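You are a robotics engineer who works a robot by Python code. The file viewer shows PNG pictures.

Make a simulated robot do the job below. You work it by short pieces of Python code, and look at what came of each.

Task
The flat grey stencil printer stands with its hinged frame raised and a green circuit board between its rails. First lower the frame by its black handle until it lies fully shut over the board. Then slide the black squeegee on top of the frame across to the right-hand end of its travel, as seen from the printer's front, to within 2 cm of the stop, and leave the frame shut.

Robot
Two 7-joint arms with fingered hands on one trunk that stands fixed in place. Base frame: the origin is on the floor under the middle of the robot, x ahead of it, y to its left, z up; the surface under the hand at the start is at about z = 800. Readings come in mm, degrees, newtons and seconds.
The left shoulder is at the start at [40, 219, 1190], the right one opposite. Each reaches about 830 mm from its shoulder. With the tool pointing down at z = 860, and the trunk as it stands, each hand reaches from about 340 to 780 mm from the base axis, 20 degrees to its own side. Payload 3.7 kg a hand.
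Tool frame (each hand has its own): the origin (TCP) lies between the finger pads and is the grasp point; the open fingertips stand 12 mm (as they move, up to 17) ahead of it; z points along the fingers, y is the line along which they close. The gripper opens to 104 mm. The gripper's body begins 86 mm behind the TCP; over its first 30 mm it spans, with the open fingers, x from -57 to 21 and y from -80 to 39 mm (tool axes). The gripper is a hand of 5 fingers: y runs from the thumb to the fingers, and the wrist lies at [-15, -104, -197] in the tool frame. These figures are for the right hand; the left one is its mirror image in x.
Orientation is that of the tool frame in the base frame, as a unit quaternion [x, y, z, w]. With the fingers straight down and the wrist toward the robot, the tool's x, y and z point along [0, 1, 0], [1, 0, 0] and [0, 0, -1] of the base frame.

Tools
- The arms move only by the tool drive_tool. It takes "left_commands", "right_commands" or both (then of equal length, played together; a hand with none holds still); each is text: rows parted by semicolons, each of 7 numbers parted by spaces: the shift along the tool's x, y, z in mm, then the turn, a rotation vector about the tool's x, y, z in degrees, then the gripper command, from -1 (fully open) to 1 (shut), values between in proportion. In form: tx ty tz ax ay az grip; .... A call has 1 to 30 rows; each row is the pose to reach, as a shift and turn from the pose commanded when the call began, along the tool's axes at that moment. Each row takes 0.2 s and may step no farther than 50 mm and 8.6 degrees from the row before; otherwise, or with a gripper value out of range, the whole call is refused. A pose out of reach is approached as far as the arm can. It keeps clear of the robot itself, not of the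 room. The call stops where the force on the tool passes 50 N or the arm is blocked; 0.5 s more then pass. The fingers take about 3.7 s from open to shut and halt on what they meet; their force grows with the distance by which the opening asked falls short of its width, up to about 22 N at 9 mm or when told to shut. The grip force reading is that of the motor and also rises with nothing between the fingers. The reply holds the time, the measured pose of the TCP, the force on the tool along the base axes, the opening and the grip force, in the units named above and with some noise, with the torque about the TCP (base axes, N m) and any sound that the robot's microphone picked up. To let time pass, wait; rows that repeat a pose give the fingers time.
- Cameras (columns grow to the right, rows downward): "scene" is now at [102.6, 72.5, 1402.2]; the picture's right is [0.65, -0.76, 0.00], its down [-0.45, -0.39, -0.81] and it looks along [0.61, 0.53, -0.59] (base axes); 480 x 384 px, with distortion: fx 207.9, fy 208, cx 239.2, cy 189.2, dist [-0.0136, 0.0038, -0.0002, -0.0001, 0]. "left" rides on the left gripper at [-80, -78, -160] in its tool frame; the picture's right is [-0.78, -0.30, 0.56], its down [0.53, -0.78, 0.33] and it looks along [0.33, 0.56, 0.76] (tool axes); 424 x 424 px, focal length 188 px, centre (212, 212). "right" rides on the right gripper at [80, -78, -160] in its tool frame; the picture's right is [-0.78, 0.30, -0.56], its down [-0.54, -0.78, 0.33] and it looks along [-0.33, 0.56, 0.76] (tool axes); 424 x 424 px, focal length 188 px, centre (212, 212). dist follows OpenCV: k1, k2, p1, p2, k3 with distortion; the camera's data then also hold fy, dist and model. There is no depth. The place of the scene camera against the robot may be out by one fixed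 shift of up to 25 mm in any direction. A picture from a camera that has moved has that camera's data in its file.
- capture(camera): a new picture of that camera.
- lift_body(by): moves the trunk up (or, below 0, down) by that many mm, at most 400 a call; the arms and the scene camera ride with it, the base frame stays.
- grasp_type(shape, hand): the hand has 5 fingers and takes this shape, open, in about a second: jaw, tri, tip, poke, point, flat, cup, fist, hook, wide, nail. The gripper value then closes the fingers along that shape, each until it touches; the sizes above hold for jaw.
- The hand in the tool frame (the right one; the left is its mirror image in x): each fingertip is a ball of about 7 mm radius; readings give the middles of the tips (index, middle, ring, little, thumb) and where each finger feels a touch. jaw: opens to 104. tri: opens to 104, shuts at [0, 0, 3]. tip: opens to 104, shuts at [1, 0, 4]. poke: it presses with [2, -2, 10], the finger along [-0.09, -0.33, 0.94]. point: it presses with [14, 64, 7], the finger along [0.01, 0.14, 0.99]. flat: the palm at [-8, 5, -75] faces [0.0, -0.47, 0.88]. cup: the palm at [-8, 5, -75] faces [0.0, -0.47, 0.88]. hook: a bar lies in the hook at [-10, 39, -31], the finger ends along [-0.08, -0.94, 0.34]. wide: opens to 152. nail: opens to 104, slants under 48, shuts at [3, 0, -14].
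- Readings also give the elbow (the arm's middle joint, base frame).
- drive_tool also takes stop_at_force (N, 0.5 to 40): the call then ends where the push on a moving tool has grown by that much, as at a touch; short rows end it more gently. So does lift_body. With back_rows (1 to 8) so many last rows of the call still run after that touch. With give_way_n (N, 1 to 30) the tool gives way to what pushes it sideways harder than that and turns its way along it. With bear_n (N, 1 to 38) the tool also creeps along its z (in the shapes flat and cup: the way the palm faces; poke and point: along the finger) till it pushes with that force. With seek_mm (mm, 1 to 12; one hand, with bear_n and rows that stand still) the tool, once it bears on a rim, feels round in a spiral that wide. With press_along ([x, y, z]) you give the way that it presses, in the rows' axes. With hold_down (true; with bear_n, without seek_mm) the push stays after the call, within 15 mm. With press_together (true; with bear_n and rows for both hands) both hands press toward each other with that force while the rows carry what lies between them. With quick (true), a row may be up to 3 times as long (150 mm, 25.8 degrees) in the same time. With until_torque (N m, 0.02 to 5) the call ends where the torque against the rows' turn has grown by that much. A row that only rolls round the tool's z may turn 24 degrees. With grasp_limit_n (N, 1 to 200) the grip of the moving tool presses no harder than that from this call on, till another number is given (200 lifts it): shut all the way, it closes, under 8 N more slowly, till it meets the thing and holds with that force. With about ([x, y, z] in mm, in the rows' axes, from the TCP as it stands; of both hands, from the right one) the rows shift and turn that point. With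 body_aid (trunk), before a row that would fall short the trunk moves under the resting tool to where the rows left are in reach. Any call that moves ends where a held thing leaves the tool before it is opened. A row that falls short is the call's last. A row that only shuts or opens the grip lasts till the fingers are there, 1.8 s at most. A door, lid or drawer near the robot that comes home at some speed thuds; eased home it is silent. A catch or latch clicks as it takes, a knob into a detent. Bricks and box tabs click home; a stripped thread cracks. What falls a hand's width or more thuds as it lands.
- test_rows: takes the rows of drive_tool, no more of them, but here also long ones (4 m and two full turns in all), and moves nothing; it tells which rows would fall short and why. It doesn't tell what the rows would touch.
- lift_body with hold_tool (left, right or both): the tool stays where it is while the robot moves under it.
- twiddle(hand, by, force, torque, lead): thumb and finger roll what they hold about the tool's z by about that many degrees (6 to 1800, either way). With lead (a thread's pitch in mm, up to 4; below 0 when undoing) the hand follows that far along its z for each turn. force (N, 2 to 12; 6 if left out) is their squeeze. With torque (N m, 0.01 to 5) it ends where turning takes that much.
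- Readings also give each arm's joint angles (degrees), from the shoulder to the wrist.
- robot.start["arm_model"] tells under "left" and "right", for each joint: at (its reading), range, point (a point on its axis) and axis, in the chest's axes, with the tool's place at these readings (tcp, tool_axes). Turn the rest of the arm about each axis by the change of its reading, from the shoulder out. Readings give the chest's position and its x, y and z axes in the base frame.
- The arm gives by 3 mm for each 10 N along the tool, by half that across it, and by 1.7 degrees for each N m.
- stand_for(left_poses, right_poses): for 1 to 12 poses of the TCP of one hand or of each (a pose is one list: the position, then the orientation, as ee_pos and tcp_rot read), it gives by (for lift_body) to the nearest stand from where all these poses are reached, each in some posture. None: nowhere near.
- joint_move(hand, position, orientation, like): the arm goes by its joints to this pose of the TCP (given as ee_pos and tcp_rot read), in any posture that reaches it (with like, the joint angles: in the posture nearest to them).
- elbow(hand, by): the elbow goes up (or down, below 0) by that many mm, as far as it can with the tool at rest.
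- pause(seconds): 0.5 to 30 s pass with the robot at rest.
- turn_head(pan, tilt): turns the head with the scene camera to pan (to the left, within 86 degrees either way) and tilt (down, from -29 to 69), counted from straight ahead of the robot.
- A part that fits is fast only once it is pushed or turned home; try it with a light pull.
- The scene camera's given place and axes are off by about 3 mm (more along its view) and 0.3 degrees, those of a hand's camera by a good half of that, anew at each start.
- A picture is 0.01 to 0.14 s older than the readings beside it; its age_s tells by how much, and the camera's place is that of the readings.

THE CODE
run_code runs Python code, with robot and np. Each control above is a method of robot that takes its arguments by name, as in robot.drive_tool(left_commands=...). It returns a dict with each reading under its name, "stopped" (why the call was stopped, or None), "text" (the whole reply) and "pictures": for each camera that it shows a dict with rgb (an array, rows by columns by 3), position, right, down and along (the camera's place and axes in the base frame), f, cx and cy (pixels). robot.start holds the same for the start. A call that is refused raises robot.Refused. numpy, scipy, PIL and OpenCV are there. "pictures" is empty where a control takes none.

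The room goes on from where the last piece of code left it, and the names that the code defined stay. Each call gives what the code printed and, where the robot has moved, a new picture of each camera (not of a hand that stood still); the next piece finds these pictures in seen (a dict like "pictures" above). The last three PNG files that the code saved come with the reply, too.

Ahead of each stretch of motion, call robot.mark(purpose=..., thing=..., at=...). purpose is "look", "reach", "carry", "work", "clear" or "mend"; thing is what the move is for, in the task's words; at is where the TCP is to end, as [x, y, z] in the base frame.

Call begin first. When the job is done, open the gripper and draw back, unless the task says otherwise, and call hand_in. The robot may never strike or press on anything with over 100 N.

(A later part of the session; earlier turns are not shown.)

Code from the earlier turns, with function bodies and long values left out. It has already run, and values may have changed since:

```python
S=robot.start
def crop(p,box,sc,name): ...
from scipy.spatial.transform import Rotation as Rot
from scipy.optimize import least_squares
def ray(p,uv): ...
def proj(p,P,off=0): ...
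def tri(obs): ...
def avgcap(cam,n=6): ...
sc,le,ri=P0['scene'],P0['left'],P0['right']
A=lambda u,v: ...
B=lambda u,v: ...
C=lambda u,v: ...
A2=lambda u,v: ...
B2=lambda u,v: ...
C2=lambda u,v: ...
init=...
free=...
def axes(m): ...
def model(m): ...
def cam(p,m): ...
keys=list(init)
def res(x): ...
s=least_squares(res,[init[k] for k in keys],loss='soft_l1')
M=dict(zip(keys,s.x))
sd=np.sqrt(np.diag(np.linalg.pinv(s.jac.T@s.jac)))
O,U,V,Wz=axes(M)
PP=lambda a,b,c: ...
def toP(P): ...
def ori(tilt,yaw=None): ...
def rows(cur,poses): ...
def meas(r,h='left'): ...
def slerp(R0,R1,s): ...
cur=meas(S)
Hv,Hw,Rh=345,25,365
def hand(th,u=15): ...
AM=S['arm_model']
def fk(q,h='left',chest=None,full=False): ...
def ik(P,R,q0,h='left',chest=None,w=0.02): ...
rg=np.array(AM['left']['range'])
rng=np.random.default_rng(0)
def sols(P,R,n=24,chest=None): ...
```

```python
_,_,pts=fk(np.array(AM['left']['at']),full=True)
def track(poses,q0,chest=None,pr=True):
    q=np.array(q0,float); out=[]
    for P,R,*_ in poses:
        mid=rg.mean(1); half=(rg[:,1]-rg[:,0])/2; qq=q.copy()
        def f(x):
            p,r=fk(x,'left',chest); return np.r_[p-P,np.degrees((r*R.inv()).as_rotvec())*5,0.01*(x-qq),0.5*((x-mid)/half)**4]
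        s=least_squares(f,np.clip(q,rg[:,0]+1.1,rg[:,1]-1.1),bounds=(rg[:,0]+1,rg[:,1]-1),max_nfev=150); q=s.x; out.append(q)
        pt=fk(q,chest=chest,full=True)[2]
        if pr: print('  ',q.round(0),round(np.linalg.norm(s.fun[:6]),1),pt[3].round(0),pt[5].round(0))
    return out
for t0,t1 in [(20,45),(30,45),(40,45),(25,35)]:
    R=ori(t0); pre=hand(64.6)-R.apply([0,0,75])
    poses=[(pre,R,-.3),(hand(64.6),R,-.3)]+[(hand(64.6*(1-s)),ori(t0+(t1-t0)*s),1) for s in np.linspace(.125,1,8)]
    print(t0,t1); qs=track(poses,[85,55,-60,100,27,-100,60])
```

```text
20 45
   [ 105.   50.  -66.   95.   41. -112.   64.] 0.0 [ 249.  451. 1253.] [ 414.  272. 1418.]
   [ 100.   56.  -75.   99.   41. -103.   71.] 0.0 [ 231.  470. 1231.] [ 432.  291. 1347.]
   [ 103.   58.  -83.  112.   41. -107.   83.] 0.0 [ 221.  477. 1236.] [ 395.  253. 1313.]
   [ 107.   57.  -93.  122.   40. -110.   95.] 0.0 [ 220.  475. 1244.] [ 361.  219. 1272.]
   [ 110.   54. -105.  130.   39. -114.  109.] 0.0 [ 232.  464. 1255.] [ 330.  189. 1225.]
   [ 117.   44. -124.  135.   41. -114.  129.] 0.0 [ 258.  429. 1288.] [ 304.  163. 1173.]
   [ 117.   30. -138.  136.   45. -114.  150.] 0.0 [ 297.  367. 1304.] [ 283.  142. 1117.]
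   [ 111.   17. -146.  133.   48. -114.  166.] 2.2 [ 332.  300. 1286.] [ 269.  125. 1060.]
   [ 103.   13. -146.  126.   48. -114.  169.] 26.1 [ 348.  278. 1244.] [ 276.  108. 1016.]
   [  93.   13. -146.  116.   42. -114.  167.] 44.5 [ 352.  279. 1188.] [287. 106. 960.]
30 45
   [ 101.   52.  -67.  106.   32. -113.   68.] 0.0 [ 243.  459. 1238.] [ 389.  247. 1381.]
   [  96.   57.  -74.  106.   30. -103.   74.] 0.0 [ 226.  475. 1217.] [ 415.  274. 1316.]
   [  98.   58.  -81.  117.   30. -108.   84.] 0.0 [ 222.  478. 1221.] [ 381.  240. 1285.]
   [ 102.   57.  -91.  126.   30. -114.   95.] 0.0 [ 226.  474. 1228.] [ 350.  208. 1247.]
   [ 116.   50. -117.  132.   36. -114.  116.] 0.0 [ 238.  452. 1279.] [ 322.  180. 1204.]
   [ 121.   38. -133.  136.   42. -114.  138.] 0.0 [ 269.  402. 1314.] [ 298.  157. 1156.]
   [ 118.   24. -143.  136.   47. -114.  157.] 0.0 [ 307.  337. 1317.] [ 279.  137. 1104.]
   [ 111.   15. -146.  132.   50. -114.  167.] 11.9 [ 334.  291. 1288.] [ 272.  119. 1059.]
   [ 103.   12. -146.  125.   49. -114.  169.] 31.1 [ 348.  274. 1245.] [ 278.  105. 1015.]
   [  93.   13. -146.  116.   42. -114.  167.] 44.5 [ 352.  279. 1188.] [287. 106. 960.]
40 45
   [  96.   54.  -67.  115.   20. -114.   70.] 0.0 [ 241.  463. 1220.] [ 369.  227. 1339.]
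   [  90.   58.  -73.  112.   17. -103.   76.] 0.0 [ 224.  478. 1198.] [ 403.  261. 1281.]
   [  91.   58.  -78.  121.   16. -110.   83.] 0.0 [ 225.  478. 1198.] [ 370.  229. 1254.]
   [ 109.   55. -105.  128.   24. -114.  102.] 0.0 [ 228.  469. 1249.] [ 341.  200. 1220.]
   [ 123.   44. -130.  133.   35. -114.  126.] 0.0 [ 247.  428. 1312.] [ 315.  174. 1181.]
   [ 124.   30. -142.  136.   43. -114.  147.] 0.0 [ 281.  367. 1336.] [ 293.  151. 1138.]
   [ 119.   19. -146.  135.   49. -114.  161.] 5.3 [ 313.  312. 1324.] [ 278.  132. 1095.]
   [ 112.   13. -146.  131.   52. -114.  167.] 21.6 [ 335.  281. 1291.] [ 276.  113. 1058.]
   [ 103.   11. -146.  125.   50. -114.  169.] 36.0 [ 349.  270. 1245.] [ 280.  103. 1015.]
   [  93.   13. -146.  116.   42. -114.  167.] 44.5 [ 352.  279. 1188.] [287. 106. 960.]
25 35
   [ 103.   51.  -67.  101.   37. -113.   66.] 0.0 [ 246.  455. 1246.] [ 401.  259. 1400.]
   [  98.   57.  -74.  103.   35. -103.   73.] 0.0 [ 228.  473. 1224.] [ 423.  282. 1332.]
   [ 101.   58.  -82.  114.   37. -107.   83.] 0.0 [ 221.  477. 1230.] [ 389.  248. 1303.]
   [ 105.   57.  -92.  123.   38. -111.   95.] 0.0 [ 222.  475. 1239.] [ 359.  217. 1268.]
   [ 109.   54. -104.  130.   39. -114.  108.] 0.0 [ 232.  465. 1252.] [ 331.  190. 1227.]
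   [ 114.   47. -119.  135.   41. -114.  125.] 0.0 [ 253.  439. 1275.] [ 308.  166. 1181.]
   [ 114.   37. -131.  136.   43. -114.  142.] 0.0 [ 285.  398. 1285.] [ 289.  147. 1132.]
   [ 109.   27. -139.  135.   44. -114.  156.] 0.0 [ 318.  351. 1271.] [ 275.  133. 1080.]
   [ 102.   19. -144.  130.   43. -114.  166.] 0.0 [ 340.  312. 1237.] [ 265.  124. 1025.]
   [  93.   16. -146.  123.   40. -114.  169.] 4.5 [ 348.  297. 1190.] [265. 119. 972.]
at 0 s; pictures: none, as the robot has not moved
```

```python
for t0,t1 in [(35,45),(45,45),(55,45)]:
    R=ori(t0); pre=hand(64.6)-R.apply([0,0,75])
    poses=[(pre,R,-.3),(hand(64.6),R,-.3)]+[(hand(64.6*(1-s)),ori(t0+(t1-t0)*s),1) for s in np.linspace(.125,1,8)]
    print(t0,t1); qs=track(poses,[60,0,10,100,-30,-100,10])
curR=meas(S,'right')
for t0,t1 in [(30,45),(35,45),(40,45),(45,45),(55,50)]:
    R=ori(t0); pre=hand(64.6,-10)-R.apply([0,0,75])
    poses=[(pre,R,-.3),(hand(64.6,-10),R,-.3)]+[(hand(64.6*(1-s),-10),ori(t0+(t1-t0)*s),1) for s in np.linspace(.1,1,10)]
    print(t0,t1,pre,robot.test_rows(right_commands=rows(curR,poses))['text'])
    print(ik(poses[1][0],R,np.array(AM['right']['at']),'right'))
def onz(p,uv,z):
    q=cam(p,M) if any(p is x for x in (sc,le,ri)) else p; d=ray(q,uv); return q['position']+d*(z-q['position'][2])/d[2]
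for uv in [(200,366),(400,345),(125,268),(148,212),(368,258),(326,195)]: print(uv,toP(onz(sc,uv,805)))
```

```text
35 45
   [  64.   -1.    4.  111.  -44. -102.    0.] 0.0 [ 335.  216. 1071.] [ 378.  237. 1361.]
   [ 55.   1.   8. 109. -39. -92.   5.] 0.0 [ 311.  227. 1025.] [ 408.  267. 1299.]
   [ 47.  -2.   4. 119. -43. -94.   6.] 0.0 [287. 210. 991.] [ 375.  234. 1270.]
   [ 38.  -4.  -1. 127. -47. -94.   9.] 0.0 [253. 199. 955.] [ 345.  204. 1234.]
   [ 28.  -4.  -8. 133. -51. -93.  15.] 0.0 [207. 195. 922.] [ 318.  177. 1193.]
   [ 17.  -3. -15. 136. -56. -90.  24.] 0.0 [153. 199. 894.] [ 295.  154. 1147.]
   [  7.  -0. -20. 136. -62. -86.  35.] 0.0 [ 96. 210. 878.] [ 277.  135. 1097.]
   [ -2.   3. -24. 132. -68. -82.  47.] 0.0 [ 48. 225. 873.] [ 263.  122. 1044.]
   [ -8.   5. -27. 126. -73. -79.  60.] 0.0 [ 15. 238. 875.] [254. 113. 989.]
   [-11.   7. -28. 118. -77. -77.  73.] 0.0 [ -1. 249. 877.] [251. 109. 933.]
45 45
   [ 55.   2.  -1. 119. -44. -95.   5.] 0.0 [ 312.  228. 1027.] [ 361.  219. 1316.]
   [ 47.   5.   4. 114. -39. -84.  12.] 0.0 [286. 247. 992.] [ 398.  257. 1263.]
   [ 41.   2.  -0. 122. -43. -87.  13.] 0.0 [262. 232. 964.] [ 367.  225. 1238.]
   [ 33.   0.  -5. 129. -48. -88.  16.] 0.0 [229. 219. 935.] [ 338.  196. 1207.]
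   [ 24.  -0. -11. 134. -53. -88.  21.] 0.0 [186. 213. 908.] [ 312.  171. 1170.]
   [ 14.   0. -17. 136. -59. -86.  29.] 0.0 [136. 214. 888.] [ 291.  149. 1128.]
   [  5.   2. -22. 135. -65. -84.  39.] 0.0 [ 85. 221. 876.] [ 274.  132. 1083.]
   [ -3.   4. -25. 131. -70. -81.  50.] 0.0 [ 43. 230. 873.] [ 261.  120. 1035.]
   [ -8.   6. -27. 126. -74. -79.  62.] 0.0 [ 13. 240. 875.] [253. 112. 985.]
   [-11.   7. -28. 118. -77. -77.  73.] 0.0 [ -1. 249. 877.] [251. 109. 933.]
55 45
   [ 46.   5.  -6. 125. -45. -87.  12.] 0.0 [281. 245. 985.] [ 349.  208. 1268.]
   [ 40.   9.  -0. 117. -41. -75.  20.] 0.0 [258. 270. 965.] [ 392.  251. 1225.]
   [ 34.   7.  -4. 124. -45. -79.  21.] 0.0 [235. 254. 942.] [ 361.  220. 1205.]
   [ 27.   4.  -9. 130. -51. -82.  23.] 0.0 [204. 240. 919.] [ 333.  192. 1178.]
   [ 19.   3. -14. 134. -57. -83.  27.] 0.0 [164. 230. 899.] [ 308.  167. 1146.]
   [ 11.   3. -19. 135. -63. -82.  34.] 0.0 [119. 227. 883.] [ 287.  146. 1110.]
   [  3.   3. -24. 134. -69. -81.  43.] 0.0 [ 75. 230. 875.] [ 271.  129. 1069.]
   [ -4.   5. -26. 131. -73. -80.  53.] 0.0 [ 38. 236. 874.] [ 259.  118. 1026.]
   [ -8.   6. -28. 125. -75. -78.  63.] 0.0 [ 12. 242. 875.] [252. 111. 980.]
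   [-11.   7. -28. 118. -77. -77.  73.] 0.0 [ -2. 248. 877.] [251. 109. 933.]
30 45 [ 515.342  388.269 1262.449] right hand would fall short: row 1, 2, 3, 8, 9, 10, 11, 12 (row 1: the arm would meet the robot's body; short by 95.0 mm and 14.0 degrees; another posture of the arm reaches the last pose; with body_aid the robot looks for a place from which the rows are in reach)
right fingertips at the last pose, as now bent (base frame): [[420.0, 301.0, 908.0], [433.0, 290.0, 908.0], [443.0, 276.0, 911.0], [443.0, 255.0, 923.0], [365.0, 238.0, 826.0]]
(array([ 105.787,  -21.   ,  -90.022,   55.186, -125.248,   35.117,
       -123.514]), np.float64(71.64044871249695))
35 45 [ 511.443  384.364 1258.933] right hand would fall short: row 1, 2, 3, 8, 9, 10, 11, 12 (row 1: the arm would meet the robot's body; short by 69.0 mm and 10.0 degrees; another posture of the arm reaches the last pose; with body_aid the robot looks for a place from which the rows are in reach)
right fingertips at the last pose, as now bent (base frame): [[420.0, 301.0, 908.0], [433.0, 290.0, 908.0], [443.0, 276.0, 911.0], [443.0, 255.0, 923.0], [365.0, 238.0, 826.0]]
(array([ 104.069,  -21.   ,  -90.02 ,   56.324, -134.684,   33.703,
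       -116.86 ]), np.float64(63.81334953244795))
40 45 [ 507.775  380.691 1254.95 ] right hand would fall short: row 1, 2, 3, 7, 8, 9, 10, 11, 12 (row 1: the arm would meet the robot's body; short by 41.0 mm and 7.0 degrees; another posture of the arm reaches the last pose; with body_aid the robot looks for a place from which the rows are in reach)
right fingertips at the last pose, as now bent (base frame): [[420.0, 301.0, 908.0], [433.0, 290.0, 908.0], [443.0, 276.0, 911.0], [443.0, 255.0, 923.0], [365.0, 238.0, 826.0]]
(array([ 102.115,  -21.   ,  -90.019,   57.407, -145.045,   32.788,
       -109.597]), np.float64(57.12261786354848))
45 45 [ 504.366  377.278 1250.53 ] right hand would fall short: row 1, 2, 3, 6, 7, 8, 9, 10, 11, 12 (row 1: the arm would meet the robot's body; short by 15.0 mm and 3.0 degrees; another posture of the arm reaches the last pose; with body_aid the robot looks for a place from which the rows are in reach)
right fingertips at the last pose, as now bent (base frame): [[420.0, 301.0, 908.0], [433.0, 290.0, 908.0], [443.0, 276.0, 911.0], [443.0, 255.0, 923.0], [365.0, 238.0, 826.0]]
(array([  99.924,  -21.   ,  -90.019,   58.382, -156.083,   32.4  ,
       -101.982]), np.float64(51.6656990986664))
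55 50 [ 498.429  371.331 1240.515] right hand would fall short: row 2, 3, 4, 5, 6, 7, 8, 9, 10, 11, 12 (row 2: the arm would meet the robot's body; short by 74.0 mm and 0.0 degrees; another posture of the arm reaches the last pose; with body_aid the robot looks for a place from which the rows are in reach)
right fingertips at the last pose, as now bent (base frame): [[417.0, 298.0, 912.0], [431.0, 287.0, 912.0], [440.0, 273.0, 915.0], [440.0, 251.0, 925.0], [368.0, 240.0, 823.0]]
(array([ 100.869,  -21.   ,  -91.609,   57.828, -162.   ,   30.364,
        -95.484]), np.float64(54.62546010654842))
(200, 366) [-157.632 -220.254  -37.779]
(400, 345) [ 310.959 -215.628  -37.779]
(125, 268) [-411.875   39.607  -37.779]
(148, 212) [-412.1    299.008  -37.779]
(368, 258) [371.436  20.997 -37.779]
(326, 195) [370.082 359.529 -37.779]
at 0 s; pictures: scene
```

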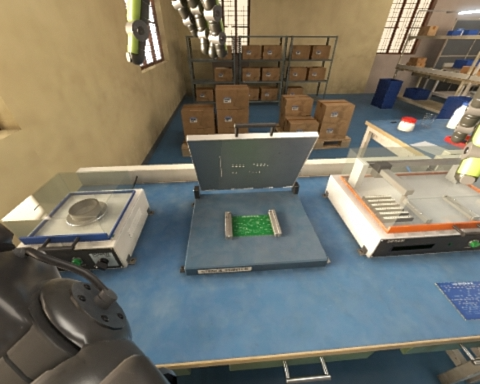

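```python
R=ori(38); pre=hand(64.6)-R.apply([0,0,80])
q1,e=ik(pre,R,np.array([60,8,-6,113,-35,-103,10.])); print(q1,e,pre)
q0=np.array(AM['left']['at'])
for s in np.linspace(0,1,11):
    P,Rt,pt=fk(q0+(q1-q0)*s,full=True)
    a=cur[0]; d=(pre-a)/np.linalg.norm(pre-a); k=np.clip((P-a)@d,0,np.linalg.norm(pre-a))
    print(round(s,1),P.round(0),toP(P).round(0),'off',np.linalg.norm(P-a-k*d).round(0),'z',Rt.apply([0,0,1]).round(2),'elb',pt[3].round(0),'wr',pt[5].round(0),'cam',(P+Rt.apply([-80,-78,-160])).round(0))
```

```text
[  62.479    8.686   -4.568  113.826  -36.68  -107.097    8.935] 0.0006079346882600312 [ 524.728  362.288 1260.538]
0.0 [ 282.  318. 1377.] [-126.  -64.  534.] off 3.0 z [ 0. -0. -1.] elb [ -15.  459. 1392.] wr [ 177.  333. 1574.] cam [ 204.  238. 1537.]
0.1 [ 305.  400. 1357.] [-168.   10.  514.] off 75.0 z [ 0.11  0.03 -0.99] elb [  -6.  498. 1337.] wr [ 178.  398. 1542.] cam [ 218.  307. 1506.]
0.2 [ 329.  467. 1327.] [-197.   75.  484.] off 137.0 z [ 0.18  0.07 -0.98] elb [  13.  523. 1278.] wr [ 190.  447. 1500.] cam [ 242.  362. 1465.]
0.3 [ 358.  516. 1290.] [-211.  130.  447.] off 183.0 z [ 0.23  0.12 -0.96] elb [  43.  535. 1220.] wr [ 211.  478. 1454.] cam [ 273.  399. 1421.]
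0.4 [ 391.  544. 1254.] [-208.  174.  411.] off 208.0 z [ 0.26  0.17 -0.95] elb [  82.  533. 1167.] wr [ 241.  489. 1410.] cam [ 310.  416. 1377.]
0.5 [ 428.  552. 1224.] [-188.  205.  381.] off 212.0 z [ 0.29  0.22 -0.93] elb [ 127.  516. 1121.] wr [ 276.  481. 1372.] cam [ 351.  415. 1339.]
0.6 [ 464.  540. 1204.] [-154.  222.  362.] off 196.0 z [ 0.31  0.27 -0.91] elb [ 176.  486. 1085.] wr [ 312.  454. 1343.] cam [ 393.  394. 1312.]
0.7 [ 496.  512. 1199.] [-111.  225.  356.] off 164.0 z [ 0.33  0.32 -0.89] elb [ 224.  444. 1062.] wr [ 343.  412. 1328.] cam [ 429.  358. 1298.]
0.8 [ 520.  470. 1208.] [-64. 212. 365.] off 120.0 z [ 0.36  0.37 -0.86] elb [ 267.  391. 1051.] wr [ 366.  357. 1325.] cam [ 457.  309. 1299.]
0.9 [ 531.  419. 1230.] [-20. 183. 387.] off 65.0 z [ 0.4   0.41 -0.82] elb [ 303.  331. 1052.] wr [ 376.  295. 1334.] cam [ 471.  253. 1313.]
1.0 [ 525.  362. 1261.] [ 15. 139. 418.] off 0.0 z [ 0.44  0.44 -0.79] elb [ 328.  265. 1064.] wr [ 370.  229. 1352.] cam [ 468.  193. 1339.]
at 0 s; pictures: none, as the robot has not moved
```

```python
handpts=np.array([[x,y,z] for x in (-24,58) for y in (-68,0,74) for z in (-129,-60,11)]+[[-80,-78,-160]])
def framedist(Ps):
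    out=[]
    t=np.radians(64.6)
    for P in Ps:
        a,b,c=toP(P); b-=Hv;c-=Hw; r=-b*np.cos(t)+c*np.sin(t); n=b*np.sin(t)+c*np.cos(t)
        box=lambda lo,hi:np.linalg.norm(np.maximum(0,np.maximum(np.array(lo)-[a,r,n],[a,r,n]-np.array(hi))))
        out.append(min(box([-195,0,-10],[195,328,90]),box([-60,300,-8],[60,372,8])))
    return min(out)
for tilt in (45,50,55,60):
  for v,w in [(100,470),(130,470),(130,490),(100,490),(70,470),(150,490),(70,440)]:
    R=ori(tilt); P1=PP(15,v,w); q1,e=ik(P1,R,np.array([65,8,-6,113,-35,-103,10.]))
    a=cur[0]; L=np.linalg.norm(P1-a); d=(P1-a)/L; off=0;cl=1e9;zmin=1e9
    for s in np.linspace(0,1,21):
        P,Rt=fk(q0+(q1-q0)*s); k=np.clip((P-a)@d,0,L); off=max(off,np.linalg.norm(P-a-k*d)); cl=min(cl,framedist(P+Rt.apply(handpts))); zmin=min(zmin,P[2])
    print(tilt,v,w,q1.round(0),round(e,1),'off',round(off),'clear',round(cl),'sink',round(P1[2]-zmin))
```

```text
45 100 470 [  68.    8.  -10.  118.  -41. -110.    6.] 0.0 off 235 clear 18 sink 95
45 130 470 [  68.    9.   -8.  114.  -38. -106.    8.] 0.0 off 226 clear 19 sink 89
45 130 490 [  71.    9.   -8.  111.  -38. -106.    7.] 0.0 off 234 clear 16 sink 99
45 100 490 [  72.    7.  -10.  115.  -41. -111.    5.] 0.0 off 243 clear 27 sink 105
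45 70 470 [  68.    3.  -12.  121.  -47. -113.    2.] 0.0 off 247 clear 11 sink 99
45 150 490 [  71.   10.   -6.  108.  -36. -103.    8.] 0.0 off 229 clear 8 sink 96
45 70 440 [  63.    6.  -13.  125.  -46. -113.    5.] 0.0 off 237 clear 0 sink 86
50 100 470 [  65.    9.  -12.  120.  -41. -106.    8.] 0.0 off 231 clear 16 sink 97
50 130 470 [  64.   10.   -9.  116.  -38. -101.    9.] 0.0 off 221 clear 17 sink 90
50 130 490 [  68.   10.   -9.  114.  -38. -102.    8.] 0.0 off 229 clear 12 sink 100
50 100 490 [  69.    8.  -12.  118.  -41. -107.    6.] 0.0 off 239 clear 25 sink 106
50 70 470 [  66.    7.  -15.  124.  -45. -111.    6.] 0.0 off 244 clear 6 sink 103
50 150 490 [ 68.  11.  -7. 111. -36. -99.   9.] 0.0 off 223 clear 4 sink 96
50 70 440 [  60.    8.  -16.  127.  -46. -109.    8.] 0.0 off 234 clear 0 sink 90
55 100 470 [  61.   10.  -13.  123.  -42. -102.   10.] 0.0 off 228 clear 15 sink 99
55 130 470 [ 61.  12. -10. 119. -39. -97.  11.] 0.0 off 216 clear 15 sink 92
55 130 490 [ 65.  11. -10. 117. -39. -98.  10.] 0.0 off 224 clear 8 sink 101
55 100 490 [  65.   10.  -13.  121.  -42. -103.    8.] 0.0 off 234 clear 24 sink 108
55 70 470 [  62.    8.  -17.  126.  -46. -106.    8.] 0.0 off 241 clear 2 sink 106
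55 150 490 [ 65.  12.  -8. 114. -37. -95.  11.] 0.0 off 218 clear 0 sink 97
55 70 440 [  56.    9.  -17.  129.  -47. -105.   10.] 0.0 off 232 clear 0 sink 94
60 100 470 [ 58.  12. -14. 125. -43. -97.  12.] 0.0 off 225 clear 15 sink 102
60 130 470 [ 57.  13. -11. 121. -40. -92.  14.] 0.0 off 213 clear 13 sink 93
60 130 490 [ 61.  13. -11. 119. -40. -93.  12.] 0.0 off 220 clear 5 sink 103
60 100 490 [ 62.  11. -14. 123. -42. -98.  10.] 0.0 off 231 clear 23 sink 110
60 70 470 [  59.   10.  -18.  128.  -47. -102.   10.] 0.0 off 239 clear 1 sink 109
60 150 490 [ 61.  14.  -9. 116. -38. -90.  13.] 0.0 off 214 clear 0 sink 97
60 70 440 [  53.   11.  -19.  131.  -48. -100.   13.] 0.0 off 230 clear 0 sink 98
at 0 s; pictures: none, as the robot has not moved
```

```python
R=ori(0); pre=hand(64.6)-R.apply([0,0,75])
poses=[(pre,R,-.3),(hand(64.6),R,-.3)]+[(hand(64.6*(1-s)),R,1) for s in np.linspace(.2,1,5)]+[(hand(0)+[0,0,100],R,0),(PP(-130,170,130),R,0),(PP(-130,170,70),R,0),(PP(0,170,70),R,0),(PP(140,170,70),R,0)]
print(robot.test_rows(left_commands=rows(cur,poses))['text'])
from scipy.optimize import minimize
R=ori(42); pre=hand(64.6)-R.apply([0,0,80])
def evalq(q1,n=13):
    P1,R1=fk(q1); a=cur[0]; L=np.linalg.norm(P1-a); d=(P1-a)/L; off=0;cl=1e9;zmin=1e9;ln=0;pp=a
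    for s in np.linspace(0,1,n):
        P,Rt=fk(q0+(q1-q0)*s); k=np.clip((P-a)@d,0,L); off=max(off,np.linalg.norm(P-a-k*d)); cl=min(cl,framedist(P+Rt.apply(handpts))); zmin=min(zmin,P[2]); ln+=np.linalg.norm(P-pp);pp=P
    return ln,np.linalg.norm(P1-pre),np.degrees((R1*R.inv()).magnitude()),off,cl,min(P1[2],a[2])-zmin
def cost(q):
    ln,l2,an,off,cl,sk=evalq(q); return ln+l2+2*an+5*max(0,off-170)+10*max(0,75-cl)+5*max(0,sk-35)
for j2 in (15,30,45):
    s=minimize(cost,[45,j2,-20,130,-45,-100,20],method='Powell',bounds=[(0,100),(-10,j2),(-90,60),(60,136),(-100,100),(-105,0),(-100,120)],options=dict(maxfev=900))
    P1,R1,pt=fk(s.x,full=True); print(s.x.round(0),np.round(evalq(s.x)),toP(P1).round(0),R1.apply([0,0,1]),pt[3].round(0),pt[5].round(0))
```

```text
left hand would fall short: row 12 (row 12: joint 1, 2 at its end (1 is at the shoulder); short by 60.0 mm and 0.0 degrees; another posture of the arm reaches the last pose; with body_aid the robot looks for a place from which the rows are in reach)
left fingertips at the last pose, as now bent (base frame): [[680.0, 332.0, 912.0], [669.0, 344.0, 911.0], [657.0, 357.0, 915.0], [645.0, 365.0, 934.0], [593.0, 253.0, 913.0]]
[ 32.  15.  18. 133. -42. -45.   7.] [374. 183.  51.  77.  75.  18.] [-151.  145.  490.] [0.496 0.868 0.017] [219. 307. 943.] [ 295.  325. 1226.]
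[  55.   30.   36.  136.   32. -105.    4.] [229. 157.  36.  52. 125.   5.] [-125.  101.  475.] [ 0.852  0.109 -0.513] [ 270.  387. 1051.] [ 177.  401. 1329.]
[  80.   45.    8.  104.   55. -105.   15.] [352. 158.  52. 128. 152.  35.] [-54. 107. 554.] [ 0.662 -0.203 -0.721] [ 263.  445. 1173.] [ 247.  439. 1466.]
at 0 s; pictures: scene
```

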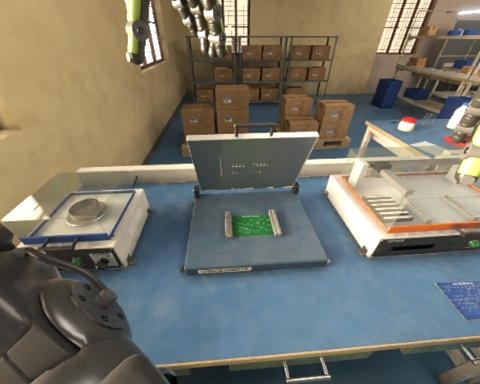

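```python
def leg(qa,qb,n=11):
    a,Ra=fk(qa); P1,R1=fk(qb); L=np.linalg.norm(P1-a); d=(P1-a)/L; off=0;cl=1e9;zmin=1e9;ln=0;pp=a;an=0;pr=Ra
    for s in np.linspace(0,1,n)[1:]:
        P,Rt=fk(qa+(qb-qa)*s); k=np.clip((P-a)@d,0,L); off=max(off,np.linalg.norm(P-a-k*d)); cl=min(cl,framedist(P+Rt.apply(handpts))); zmin=min(zmin,P[2]); ln+=np.linalg.norm(P-pp);pp=P; an+=np.degrees((Rt*pr.inv()).magnitude()); pr=Rt
    return np.array([ln,an,off,cl,min(P1[2],a[2])-zmin])
for j2 in (-18,-8,2,12):
    q2,e=ik(pre,R,np.array([60,j2,3-j2,115,-45+j2,-97-j2,3.+j2])); print(q2.round(0),leg(q0,q2).round(0))
q2,e=ik(pre,R,np.array([58,5,-3,115,-40,-100,8.]))
def cost(q):
    a=leg(q0,q,7); b=leg(q,q2,5); return a[0]+b[0]+1.5*(a[1]+b[1])+10*max(0,80-a[3])+5*max(0,a[4]-35)
s=minimize(cost,[55,30,25,130,20,-105,4],method='Powell',bounds=[(0,100),(-10,45),(-90,60),(60,136),(-100,100),(-107,0),(-100,120)],options=dict(maxfev=1500))
qm=s.x; print(qm.round(0),leg(q0,qm).round(0),leg(qm,q2).round(0))
for qa,qb in [(q0,qm),(qm,q2)]:
  for s in np.linspace(0,1,6):
    P,Rt,pt=fk(qa+(qb-qa)*s,full=True)
    print(round(s,1),P.round(0),toP(P).round(0),'z',Rt.apply([0,0,1]).round(2),'elb',pt[3].round(0),'wr',pt[5].round(0),'cam',(P+Rt.apply([-80,-78,-160])).round(0))
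```

```text
[ 62. -21.  16. 117. -56. -80. -12.] [590.  71. 201.   0.  29.]
[ 60. -11.   8. 117. -51. -89.  -5.] [590.  64. 200.   0.  44.]
[ 59.   2.  -1. 117. -43. -99.   4.] [589.  62. 204.   3.  57.]
[  60.   14.   -9.  117.  -34. -107.   15.] [585.  63. 209.   6.  65.]
[ 52.  30.  25. 135.  27. -69.   4.] [276.  89.  87. 143.  36.] [220.  57.  42.  51.   0.]
0.0 [ 282.  318. 1377.] [-126.  -64.  534.] z [ 0. -0. -1.] elb [ -15.  459. 1392.] wr [ 177.  333. 1574.] cam [ 204.  238. 1537.]
0.2 [ 322.  387. 1354.] [-146.   13.  511.] z [ 0.27  0.02 -0.96] elb [   5.  515. 1300.] wr [ 169.  403. 1516.] cam [ 201.  307. 1485.]
0.4 [ 369.  420. 1341.] [-136.   70.  498.] z [ 0.54  0.04 -0.84] elb [  51.  536. 1205.] wr [ 176.  436. 1452.] cam [ 213.  341. 1428.]
0.6 [ 411.  423. 1349.] [-108.  102.  506.] z [ 0.77  0.06 -0.63] elb [ 118.  519. 1123.] wr [ 193.  437. 1395.] cam [ 236.  342. 1381.]
0.8 [ 432.  407. 1380.] [-83. 106. 537.] z [ 0.93  0.09 -0.35] elb [ 194.  467. 1066.] wr [ 210.  411. 1353.] cam [ 260.  319. 1356.]
1.0 [ 421.  388. 1422.] [-77.  84. 579.] z [ 0.98  0.16 -0.06] elb [ 265.  385. 1039.] wr [ 218.  369. 1329.] cam [ 272.  282. 1353.]
0.0 [ 421.  388. 1422.] [-77.  84. 579.] z [ 0.98  0.16 -0.06] elb [ 265.  385. 1039.] wr [ 218.  369. 1329.] cam [ 272.  282. 1353.]
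0.2 [ 465.  402. 1385.] [-55. 125. 542.] z [ 0.94  0.25 -0.24] elb [ 280.  359. 1037.] wr [ 254.  353. 1329.] cam [ 320.  275. 1352.]
0.4 [ 498.  405. 1346.] [-34. 150. 503.] z [ 0.86  0.32 -0.4 ] elb [ 294.  332. 1036.] wr [ 287.  330. 1329.] cam [ 365.  261. 1347.]
0.6 [ 518.  398. 1310.] [-15. 159. 467.] z [ 0.74  0.38 -0.55] elb [ 305.  305. 1037.] wr [ 318.  300. 1330.] cam [ 405.  242. 1340.]
0.8 [ 526.  382. 1279.] [  2. 154. 437.] z [ 0.61  0.43 -0.66] elb [ 314.  276. 1040.] wr [ 343.  264. 1332.] cam [ 437.  216. 1331.]
1.0 [ 522.  359. 1257.] [ 15. 135. 414.] z [ 0.47  0.47 -0.74] elb [ 321.  247. 1044.] wr [ 363.  222. 1334.] cam [ 462.  186. 1324.]
at 0 s; pictures: none, as the robot has not moved
```

```python
for q in ([52,30,25,134,24,-85,4],[52,25,25,134,15,-85,0],[54,22,25,134,15,-90,0],[52,28,25,135,20,-92,4],[55,18,25,133,5,-88,-5]):
    q=np.array(q,float); print(q,leg(q0,q).round(0),leg(q,q2).round(0),toP(fk(q)[0]).round(0),np.degrees((fk(q)[1]*R.inv()).magnitude()).round(0))
```

```text
[ 52.  30.  25. 134.  24. -85.   4.] [275.  73.  76. 116.  43.] [161.  42.  33.  50.   0.] [-78. 115. 517.] 42.0
[ 52.  25.  25. 134.  15. -85.   0.] [283.  75.  70. 100.  35.] [152.  38.  28.  52.   0.] [-87. 131. 506.] 37.0
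[ 54.  22.  25. 134.  15. -90.   0.] [296.  71.  80.  99.  32.] [132.  37.  23.  55.   0.] [-74. 126. 494.] 36.0
[ 52.  28.  25. 135.  20. -92.   4.] [281.  69.  74. 106.  30.] [141.  37.  29.  52.   0.] [-82. 119. 489.] 35.0
[ 55.  18.  25. 133.   5. -88.  -5.] [301.  75.  71.  86.  23.] [138.  32.  19.  57.   0.] [-90. 144. 491.] 30.0
at 0 s; pictures: none, as the robot has not moved
```

```python
qm=np.array([54,22,25,134,15,-90,0.]); Pm,Rm=fk(qm)
robot.mark(purpose='reach',thing='black handle of the frame',at=pre.round(1).tolist())
r=robot.joint_move(hand='left',position=Pm.tolist(),orientation=Rm.as_quat().tolist(),like=qm.tolist())
print(r['text'])
cur=meas(r)
poses=[(pre,R,-.3),(hand(64.6),R,-.3)]+[(hand(64.6*(1-s)),ori(42+3*s),1) for s in np.linspace(.1,1,10)]
print(robot.test_rows(left_commands=rows(cur,poses))['text'])
```

```text
clock: 4.0
left_ee_pos: [452.4, 415.7, 1336.5]
left_tcp_rot: [0.481, 0.692, 0.41, 0.349]
left_ft_force: [-0.1, 0.1, 1.1]
left_ft_torque: [0.01, -0.02, 0.0]
left_finger_gap: 103.8
left_finger_force: 0.0
left_shape: jaw
left_fingertips: [[-6.8, 58.6, 3.5], [10.8, 59.2, 3.6], [28.2, 60.4, 0.1], [43.3, 56.8, -19.7], [0.7, -59.6, 2.1]]
left_joint angles: [26.5, 132.4, -16.7, 134.0, 7.2, -48.4, 127.0]
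left_elbow: [-35.2, 457.3, 1387.1]
right_ee_pos: [426.2, 23.4, 1285.5]
right_tcp_rot: [0.707, 0.707, 0.0, 0.0]
right_ft_force: [0.7, -0.5, 0.2]
right_ft_torque: [0.01, -0.03, -0.01]
right_finger_gap: 103.7
right_finger_force: 0.0
right_shape: jaw
right_fingertips: [[6.2, 57.5, 3.3], [-11.1, 58.7, 4.4], [-28.0, 58.8, 0.0], [-43.2, 56.7, -19.0], [-0.4, -59.5, 2.2]]
right_joint angles: [137.9, 13.2, -92.0, 88.7, -79.4, 90.7, -104.6]
right_elbow: [251.6, -275.3, 1419.8]
trunk travel left (down, up): [-427.0, 44.0]
chest position: [1.4, 1.7, 1190.2]
chest axes: [[1.0, 0.0, -0.0009], [0.0, 1.0, -0.0015], [0.0009, 0.0015, 1.0]]
head pan, tilt: [40.8, 36.0]
left hand would fall short: row 7, 8, 9, 10, 11, 12 (row 7: joint 2, 6 at its end (1 is at the shoulder); short by 12.0 mm and 0.0 degrees; another posture of the arm reaches the last pose; with body_aid the robot looks for a place from which the rows are in reach)
left fingertips at the last pose, as now bent (base frame): [[449.0, 275.0, 907.0], [438.0, 288.0, 907.0], [425.0, 299.0, 911.0], [403.0, 299.0, 922.0], [386.0, 221.0, 825.0]]
at 4 s; pictures: scene, left
```

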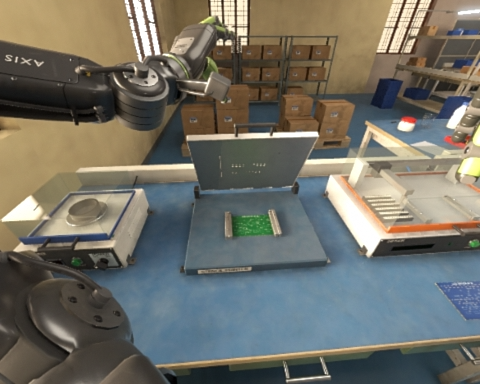

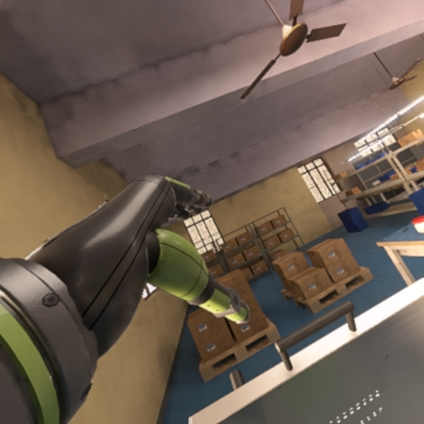

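```python
L1=avgcap('left'); crop(L1,(180,260,424,424),5,'a.png')
qc=np.array(r['left_joint angles']); P,Rt,pt=fk(qc,full=True); print(P,[p.round(0) for p in pt])
def jac(q):
    P,Rt=fk(q); J=[]
    for i in range(7):
        d=q.copy(); d[i]+=.01; p,rr=fk(d); J.append(np.r_[p-P,np.degrees((rr*Rt.inv()).as_rotvec())*5]/.01)
    return np.array(J).T
def selfmotion(q,sg,N=250,every=12):
    P,Rt=fk(q); n0=None
    for i in range(N):
        J=jac(q); n=np.linalg.svd(J)[2][-1]
        if n0 is None: n*=sg*np.sign(fk(q+n,full=True)[2][3][2]-fk(q,full=True)[2][3][2])
        elif n@n0<0: n=-n
        n0=n; q=q+2*n; p,rr=fk(q); q=q-np.linalg.pinv(J)@np.r_[p-P,np.degrees((rr*Rt.inv()).as_rotvec())*5]
        bad=(q<rg[:,0]).any() or (q>rg[:,1]).any()
        if i%every==0 or bad: print(q.round(0),fk(q,full=True)[2][3].round(0))
        if bad: break
selfmotion(qc,-1)
print('from qm up'); selfmotion(qm,1)
```

```text
[ 451.537  413.736 1339.199] [array([  40.,  151., 1191.]), array([  40.,  219., 1191.]), array([  12.,  289., 1248.]), array([ -36.,  457., 1387.]), array([  57.,  435., 1376.]), array([ 234.,  361., 1326.]), array([ 286.,  378., 1338.])]
[ 27. 131. -16. 134.   8. -49. 125.] [ -36.  461. 1383.]
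[ 33. 119. -15. 134.  15. -51. 108.] [ -24.  499. 1326.]
[ 42. 106. -16. 134.  20. -56.  91.] [  -1.  525. 1265.]
[ 58.  98. -27. 134.  23. -59.  80.] [  21.  534. 1224.]
[ 75.  95. -42. 134.  23. -60.  76.] [  30.  536. 1209.]
[ 92.  94. -59. 134.  24. -61.  75.] [  35.  537. 1201.]
[110.  93. -75. 134.  24. -62.  73.] [  39.  537. 1196.]
[127.  93. -92. 134.  24. -62.  72.] [  42.  537. 1191.]
[ 144.   93. -109.  134.   24.  -63.   71.] [  45.  537. 1187.]
[ 161.   94. -125.  134.   24.  -63.   70.] [  49.  536. 1181.]
[ 170.   95. -133.  134.   25.  -64.   69.] [  52.  536. 1178.]
from qm up
[ 55.  21.  25. 134.  15. -90.  -1.] [ 290.  340. 1036.]
[ 62.   7.  32. 134.   9. -94. -17.] [ 325.  271. 1059.]
[ 71.  -5.  39. 134.   2. -95. -33.] [ 345.  206. 1101.]
[ 81. -15.  49. 134.  -4. -95. -49.] [ 349.  152. 1154.]
[ 92. -23.  60. 134. -10. -93. -63.] [ 338.  111. 1214.]
at 4 s; pictures: a.png
```

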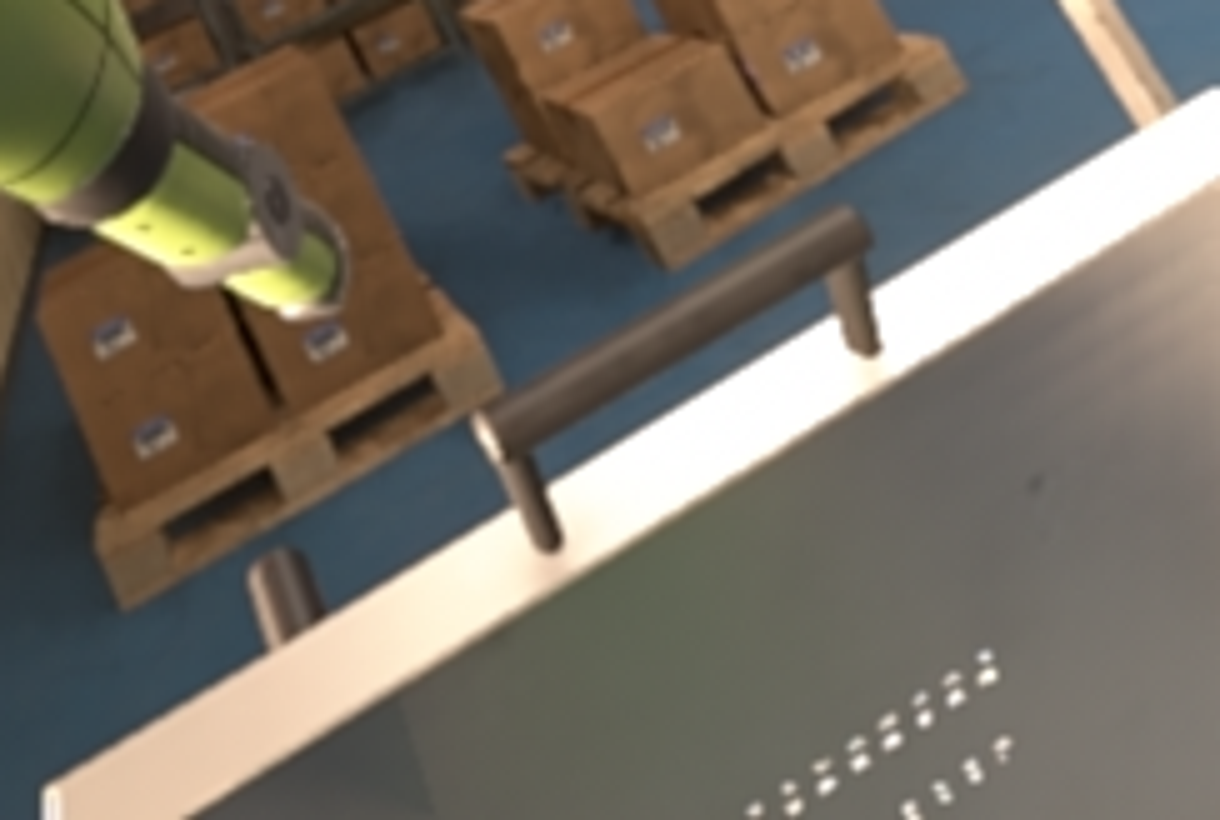

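```python
D=lambda u,v:(L1,np.array([180+u/5-.5,260+v/5-.5]))
model0=model
def frameF(m):
    O,u,v,w=axes(m); Pp=lambda a,b,c:O+a*u+b*v+c*w
    t=np.radians(m['th']); r=-v*np.cos(t)+w*np.sin(t); n=v*np.sin(t)+w*np.cos(t)
    return Pp,(lambda a,b,c:Pp(a,m['Tv'],m['Tw'])+b*r+c*n)
def model1(m):
    Pp,F=frameF(m)
    return model0(m)+[(F(m['hl'],m['Lh'],m['ho']),[D(858,226)]),(F(-m['hl'],m['Lh'],m['ho']),[D(488,437)]),(F(m['pl'],0,m['ho']),[D(868,348)]),(F(-m['pl'],0,m['ho']),[D(550,542)]),
      (F(-m['Wf'],0,m['t']),[D(43,789)]),(np.array([m['dot0'],m['dot1'],m['dot2']]),[D(1036,483)])]
model=model1
def fit():
    global M
    s=least_squares(res,[M[k] for k in keys],loss='soft_l1'); M=dict(zip(keys,s.x)); sd=np.sqrt(np.abs(np.diag(np.linalg.pinv(s.jac.T@s.jac))))
    print(', '.join(f'{k}={M[k]:.1f}±{e:.1f}' for k,e in zip(keys,sd))); print(np.round(s.fun*.5,1)[-50:]); return s
fit(); O,U,V,Wz=axes(M); Pp,F=frameF(M); H0=F(0,M['Lh'],M['ho']); print(H0,toP(H0))
R=ori(42); pre=H0+15*U-R.apply([0,0,80])
for j2 in (-18,-8,2,12,20):
    q2,e=ik(pre,R,np.array([60,j2,3-j2,115,-45+j2,-97-j2,3.+j2])); print(q2.round(0),leg(qc,q2).round(0))
for s in np.linspace(0,1,6):
    P,Rt,pt=fk(qc+(q2-qc)*s,full=True)
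    print(round(s,1),P.round(0),toP(P).round(0),'z',Rt.apply([0,0,1]).round(2),'elb',pt[3].round(0),'wr',pt[5].round(0),'cam',(P+Rt.apply([-80,-78,-160])).round(0))
```

```text
ox=414.1±2.2, oy=270.8±2.0, oz=845.7±6.2, yaw=45.3±0.2, W=211.6±2.0, Wf=188.9±1.0, Tv=195.8±2.3, Tw=313.3±4.3, th=65.0±0.4, L=295.7±4.8, t=18.3±1.1, Lh=41.7±1.0, ho=7.1±1.1, hl=55.4±0.7, pl=50.0±0.5, ru=94.2±1.0, rv0=101.8±2.4, rv1=222.8±3.0, rw=13.1±3.9, ru0=452.8±0.0, bu=218.7±2.1, bv=327.9±3.1, bw=42.4±2.1, bu0=289.4±0.0, sx=0.7±2.6, sy=-0.4±3.1, sz=-12.2±4.0, rs0=-0.2±0.2, rs1=0.2±0.2, rs2=0.4±0.2, rl0=0.0±0.1, rl1=0.1±0.1, rl2=-0.0±0.1, rr0=-0.4±0.2, rr1=0.1±0.1, rr2=0.1±0.2, pl0=-0.2±1.4, pl1=-0.2±1.3, pl2=-2.3±3.1, pr0=0.2±1.4, pr1=0.2±1.3, pr2=3.2±3.4, m10=934.3±10.3, m11=275.0±3.1, m12=911.8±9.0, m20=915.7±11.6, m21=268.2±3.2, m22=815.1±11.9, m30=697.1±9.4, m31=52.6±3.6, m32=817.5±15.4, dot0=634.7±2.6, dot1=369.4±1.8, dot2=1094.4±3.9
[ 0.1 -0.2 -0.1  0.4  0.1  0.1 -0.  -0.4  0.   0.9  0.4  0.1 -0.1 -0.1
  0.   0.2  0.1  0.1 -0.1  1.  -0.1 -0.8 -0.1  0.6 -0.4  0.  -0.1 -0.1
  0.2 -0.3 -0.2 -0.3 -0.4  0.4  0.8  0.1  0.2 -0.  -1.4  0.3  0.3 -0.1
 -0.1 -0.8  0.1  0.1  1.1  0.  -0.  -0.4]
[ 543.944  401.91  1199.737] [  0.    184.541 354.039]
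[ 62. -21.  14. 118. -57. -81. -11.] [372. 106. 100.  49.   0.]
[ 60. -12.   7. 118. -52. -90.  -5.] [321.  95.  85.  48.   0.]
[  59.    1.   -2.  118.  -44. -100.    4.] [289.  84.  78.  44.   0.]
[  60.   13.  -10.  118.  -35. -109.   14.] [285.  75.  81.  34.   0.]
[  62.   21.  -16.  118.  -28. -113.   22.] [292.  70.  87.  28.   0.]
0.0 [ 452.  414. 1339.] [-74. 128. 494.] z [ 0.88  0.23 -0.42] elb [ -36.  457. 1387.] wr [ 234.  361. 1326.] cam [ 305.  285. 1343.]
0.2 [ 455.  459. 1364.] [-103.  163.  518.] z [ 0.89  0.39 -0.25] elb [  -1.  519. 1288.] wr [ 255.  377. 1310.] cam [ 332.  310. 1336.]
0.4 [ 462.  493. 1357.] [-122.  192.  511.] z [ 0.81  0.55 -0.21] elb [  66.  536. 1190.] wr [ 285.  371. 1295.] cam [ 372.  322. 1328.]
0.6 [ 479.  494. 1325.] [-111.  205.  480.] z [ 0.7   0.63 -0.33] elb [ 154.  506. 1114.] wr [ 320.  341. 1291.] cam [ 416.  310. 1322.]
0.8 [ 503.  448. 1286.] [-62. 189. 440.] z [ 0.59  0.6  -0.54] elb [ 243.  433. 1072.] wr [ 349.  287. 1305.] cam [ 450.  263. 1319.]
1.0 [ 517.  353. 1259.] [ 15. 131. 413.] z [ 0.47  0.48 -0.74] elb [ 313.  328. 1069.] wr [ 359.  215. 1336.] cam [ 458.  180. 1326.]
at 4 s; pictures: none, as the robot has not moved
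```

```python
R=ori(46); G=H0+15*U; pre=G-R.apply([0,0,100])+[0,0,10]
for j2 in (-10,25,8):
    q2,e=ik(pre,R,np.array([56,j2,2-j2,120,-47+j2,-95-j2,3.+j2])); lg=leg(qc,q2,21); print(q2.round(0),lg.round(0))
assert lg[3]>50
robot.mark(purpose='reach',thing='black handle of the frame',at=pre.round(1).tolist())
r=robot.joint_move(hand='left',position=pre.tolist(),orientation=R.as_quat().tolist(),like=q2.round(1).tolist())
print(r['text'])
cur=meas(r)
poses=[(G,R,-.3)]+[(hand(64.6*(1-s)),ori(46),1) for s in np.linspace(.1,1,10)]
print(robot.test_rows(left_commands=rows(cur,poses))['text'])
```

```text
[ 60. -15.   6. 120. -56. -87.  -8.] [290.  94.  77.  67.   0.]
[  63.   19.  -17.  121.  -32. -113.   19.] [269.  69.  76.  46.   0.]
[  61.    8.   -9.  120.  -42. -106.    8.] [256.  75.  68.  54.   0.]
Traceback (most recent call last):
  File "code16", line 7, in <module>
    r=robot.joint_move(hand='left',position=pre.tolist(),orientation=R.as_quat().tolist(),like=q2.round(1).tolist())
Refused: it found no way there; nothing moved
at 4 s; pictures: scene
```

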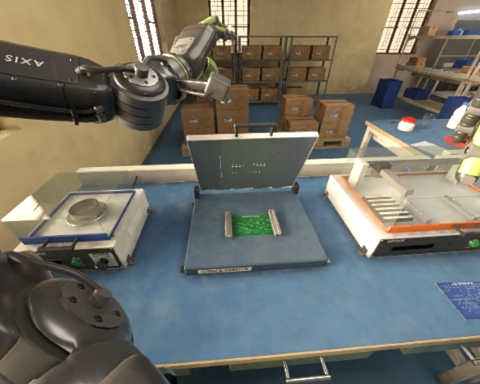

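```python
cur=meas(r); print(cur[0],qc)
def T(poses,c=None):
    t=robot.test_rows(left_commands=rows(c or cur,poses))['text']; return t.split('\n')[0]
print(T([(pre,R,-1),(G,R,-1)]))
for j6 in (-70,-85,-100):
    poses=[]
    for j7 in (100,70,40,20,0,-20,-40,-70):
        q=qc.copy(); q[5]=j6; q[6]=j7; poses.append((*fk(q),-1))
    print(j6,T(poses))
for th in (64.6,55,45,35,25,15,0):
    for t in (45,60):
        print(th,t,robot.stand_for(left_poses=[[*hand(th),*ori(t).as_quat()]])['text'])
```

```text
[ 452.4  415.7 1336.5] [ 26.5 132.4 -16.7 134.    7.2 -48.4 127. ]
every row is in reach
-70 every row is in reach
-85 every row is in reach
-100 every row is in reach
64.6 45 by: 0.0
64.6 60 by: 0.0
55 45 by: 0.0
55 60 by: 0.0
45 45 by: 0.0
45 60 by: 0.0
35 45 by: 0.0
35 60 by: 0.0
25 45 by: 0.0
25 60 by: 0.0
15 45 by: 0.0
15 60 by: 0.0
0 45 by: 0.0
0 60 by: 0.0
at 4 s; pictures: scene
```

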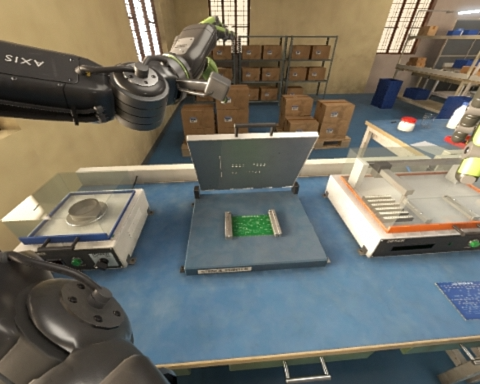

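```python
Pc,Rc=fk(qc)
for qg in ([40,60,0,134,25,-75,40],[45,40,15,134,20,-84,20],[54,22,25,134,15,-90,0]):
    q,e=ik(Pc,Rc,np.array(qg,float)); print(q.round(0),e)
    for s in np.linspace(0,1,7):
        P,Rt,pt=fk(qc+(q-qc)*s,full=True); print('   ',toP(P).round(0),round(framedist(P+Rt.apply(handpts))),pt[3].round(0))
def miss(q):
    pt=fk(q,full=True)[2]; d=pt[5]-pt[1]; d/=np.linalg.norm(d); e=pt[3]-pt[1]; e/=np.linalg.norm(e)
    return np.degrees(np.arccos(d@e)-np.arccos(d[1]))
for s in (0,.05,.1,.15,.2,.3):
    P=Pc+(pre-Pc)*s; Rt=slerp(Rc,R,s); q,e=ik(P,Rt,qc); print(s,q.round(1),miss(q))
```

```text
[ 37.  60.  15. 134.  25. -76.  40.] 0.003493359405929982
    [-74. 128. 494.] 103 [ -36.  457. 1387.]
    [-64. 126. 502.] 102 [ -17.  495. 1338.]
    [-60. 124. 511.] 105 [   9.  521. 1285.]
    [-62. 124. 516.] 109 [  39.  534. 1230.]
    [-67. 125. 515.] 112 [  74.  535. 1176.]
    [-72. 126. 508.] 110 [ 111.  522. 1125.]
    [-74. 128. 494.] 103 [ 149.  496. 1080.]
[ 46.  41.  18. 134.  21. -84.  20.] 0.0004779627841761314
    [-74. 128. 494.] 103 [ -36.  457. 1387.]
    [-66. 125. 511.] 107 [ -13.  503. 1323.]
    [-67. 123. 526.] 118 [  22.  530. 1255.]
    [-74. 124. 534.] 126 [  67.  536. 1188.]
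    [-81. 126. 530.] 128 [ 119.  520. 1127.]
    [-83. 129. 516.] 120 [ 173.  485. 1077.]
    [-74. 128. 494.] 103 [ 224.  431. 1042.]
[ 55.  22.  24. 134.  15. -91.   0.] 0.0002804452301146455
    [-74. 128. 494.] 103 [ -36.  457. 1387.]
    [-66. 122. 523.] 116 [  -8.  510. 1309.]
    [-75. 120. 548.] 138 [  39.  535. 1227.]
    [-91. 121. 559.] 153 [ 100.  529. 1152.]
    [-104.  127.  552.] 147 [ 168.  493. 1092.]
    [-100.  131.  527.] 128 [ 234.  430. 1053.]
    [-74. 128. 494.] 103 [ 288.  347. 1038.]
0 [ 26.5 132.4 -16.7 134.    7.2 -48.4 127. ] -0.3033618815455642
0.05 [ 23.8 133.9 -14.3 134.3   9.9 -50.5 127. ] -2.1512888688916596
0.1 [ 21.2 135.5 -11.9 134.5  12.5 -52.4 127.2] -4.064548124278287
0.15 [ 18.7 137.3  -9.7 134.5  15.2 -54.2 127.6] -6.034337161373679
0.2 [ 16.3 139.2  -7.7 134.5  17.9 -55.8 128. ] -8.0514405270944
0.3 [ 11.9 143.2  -3.9 134.1  23.4 -58.6 129.1] -12.189928469016133
at 4 s; pictures: none, as the robot has not moved
```

```python
robot.mark(purpose='reach',thing='black handle of the frame',at=G.round(1).tolist())
r=robot.joint_move(hand='left',position=cur[0].tolist(),orientation=cur[1].as_quat().tolist(),like=[49,33,21,134,19,-87,12])
print(r['text'])
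cur=meas(r)
poses=[(pre,R,-.3),(G,R,-.3)]+[(hand(64.6*(1-s)),ori(46),1) for s in np.linspace(.1,1,10)]
print(T(poses))
```

```text
clock: 5.0
left_ee_pos: [452.4, 416.2, 1336.0]
left_tcp_rot: [0.481, 0.692, 0.411, 0.349]
left_ft_force: [-0.1, 0.2, 0.5]
left_ft_torque: [0.02, -0.01, 0.06]
left_finger_gap: 103.8
left_finger_force: 0.1
left_shape: jaw
left_fingertips: [[-6.8, 58.6, 3.5], [10.8, 59.2, 3.6], [28.2, 60.4, 0.1], [43.3, 56.8, -19.7], [0.7, -59.6, 2.1]]
left_joint angles: [30.6, 123.4, -15.2, 134.1, 12.1, -50.2, 114.2]
left_elbow: [-29.2, 487.0, 1349.3]
right_ee_pos: [426.1, 23.3, 1285.6]
right_tcp_rot: [0.707, 0.707, 0.0, 0.0]
right_ft_force: [-0.3, -0.2, -0.2]
right_ft_torque: [-0.01, -0.02, 0.0]
right_finger_gap: 103.7
right_finger_force: 0.1
right_shape: jaw
right_fingertips: [[6.2, 57.5, 3.3], [-11.1, 58.7, 4.4], [-28.0, 58.8, 0.0], [-43.2, 56.7, -19.0], [-0.4, -59.5, 2.2]]
right_joint angles: [137.9, 13.3, -92.0, 88.9, -79.4, 90.6, -104.5]
right_elbow: [250.3, -271.8, 1422.6]
trunk travel left (down, up): [-427.0, 44.0]
chest position: [1.0, 1.7, 1190.3]
chest axes: [[1.0, 0.0, -0.0009], [0.0, 1.0, -0.0018], [0.0009, 0.0018, 1.0]]
head pan, tilt: [40.8, 36.0]
left hand would fall short: row 7, 8, 9, 10, 11, 12 (row 7: joint 2, 6 at its end (1 is at the shoulder); short by 33.0 mm and 0.0 degrees; another posture of the arm reaches the last pose; with body_aid the robot looks for a place from which the rows are in reach)
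at 5 s; pictures: scene
```

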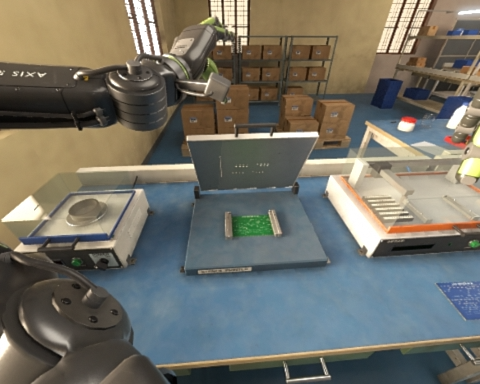

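```python
crop(sc,(0,60,240,330),4,'a.png'); crop(le,(0,0,424,424),3,'b.png')
for uv in [(183,100),(146,160)]: print(uv,toP(onz(sc,uv,0)))
qc=np.array(r['left_joint angles']); selfmotion(qc,-1)
print(robot.elbow.__doc__)
```

```text
(183, 100) [-1176.626  5717.52   -845.698]
(146, 160) [-1194.354  2302.817  -845.698]
[ 31. 122. -15. 134.  13. -50. 113.] [ -29.  490. 1342.]
[ 39. 110. -15. 134.  19. -54.  95.] [  -8.  520. 1282.]
[ 53.  99. -23. 134.  22. -58.  83.] [  16.  533. 1232.]
[ 70.  96. -38. 134.  23. -60.  77.] [  28.  536. 1212.]
[ 88.  94. -54. 134.  23. -61.  75.] [  34.  536. 1203.]
[105.  94. -71. 134.  24. -62.  74.] [  38.  537. 1197.]
[122.  93. -88. 134.  24. -62.  73.] [  41.  537. 1192.]
[ 139.   93. -104.  134.   24.  -62.   71.] [  44.  537. 1188.]
[ 157.   94. -121.  134.   24.  -63.   70.] [  48.  537. 1183.]
[ 171.   95. -135.  134.   24.  -64.   69.] [  52.  536. 1177.]
None
at 5 s; pictures: a.png, b.png
```

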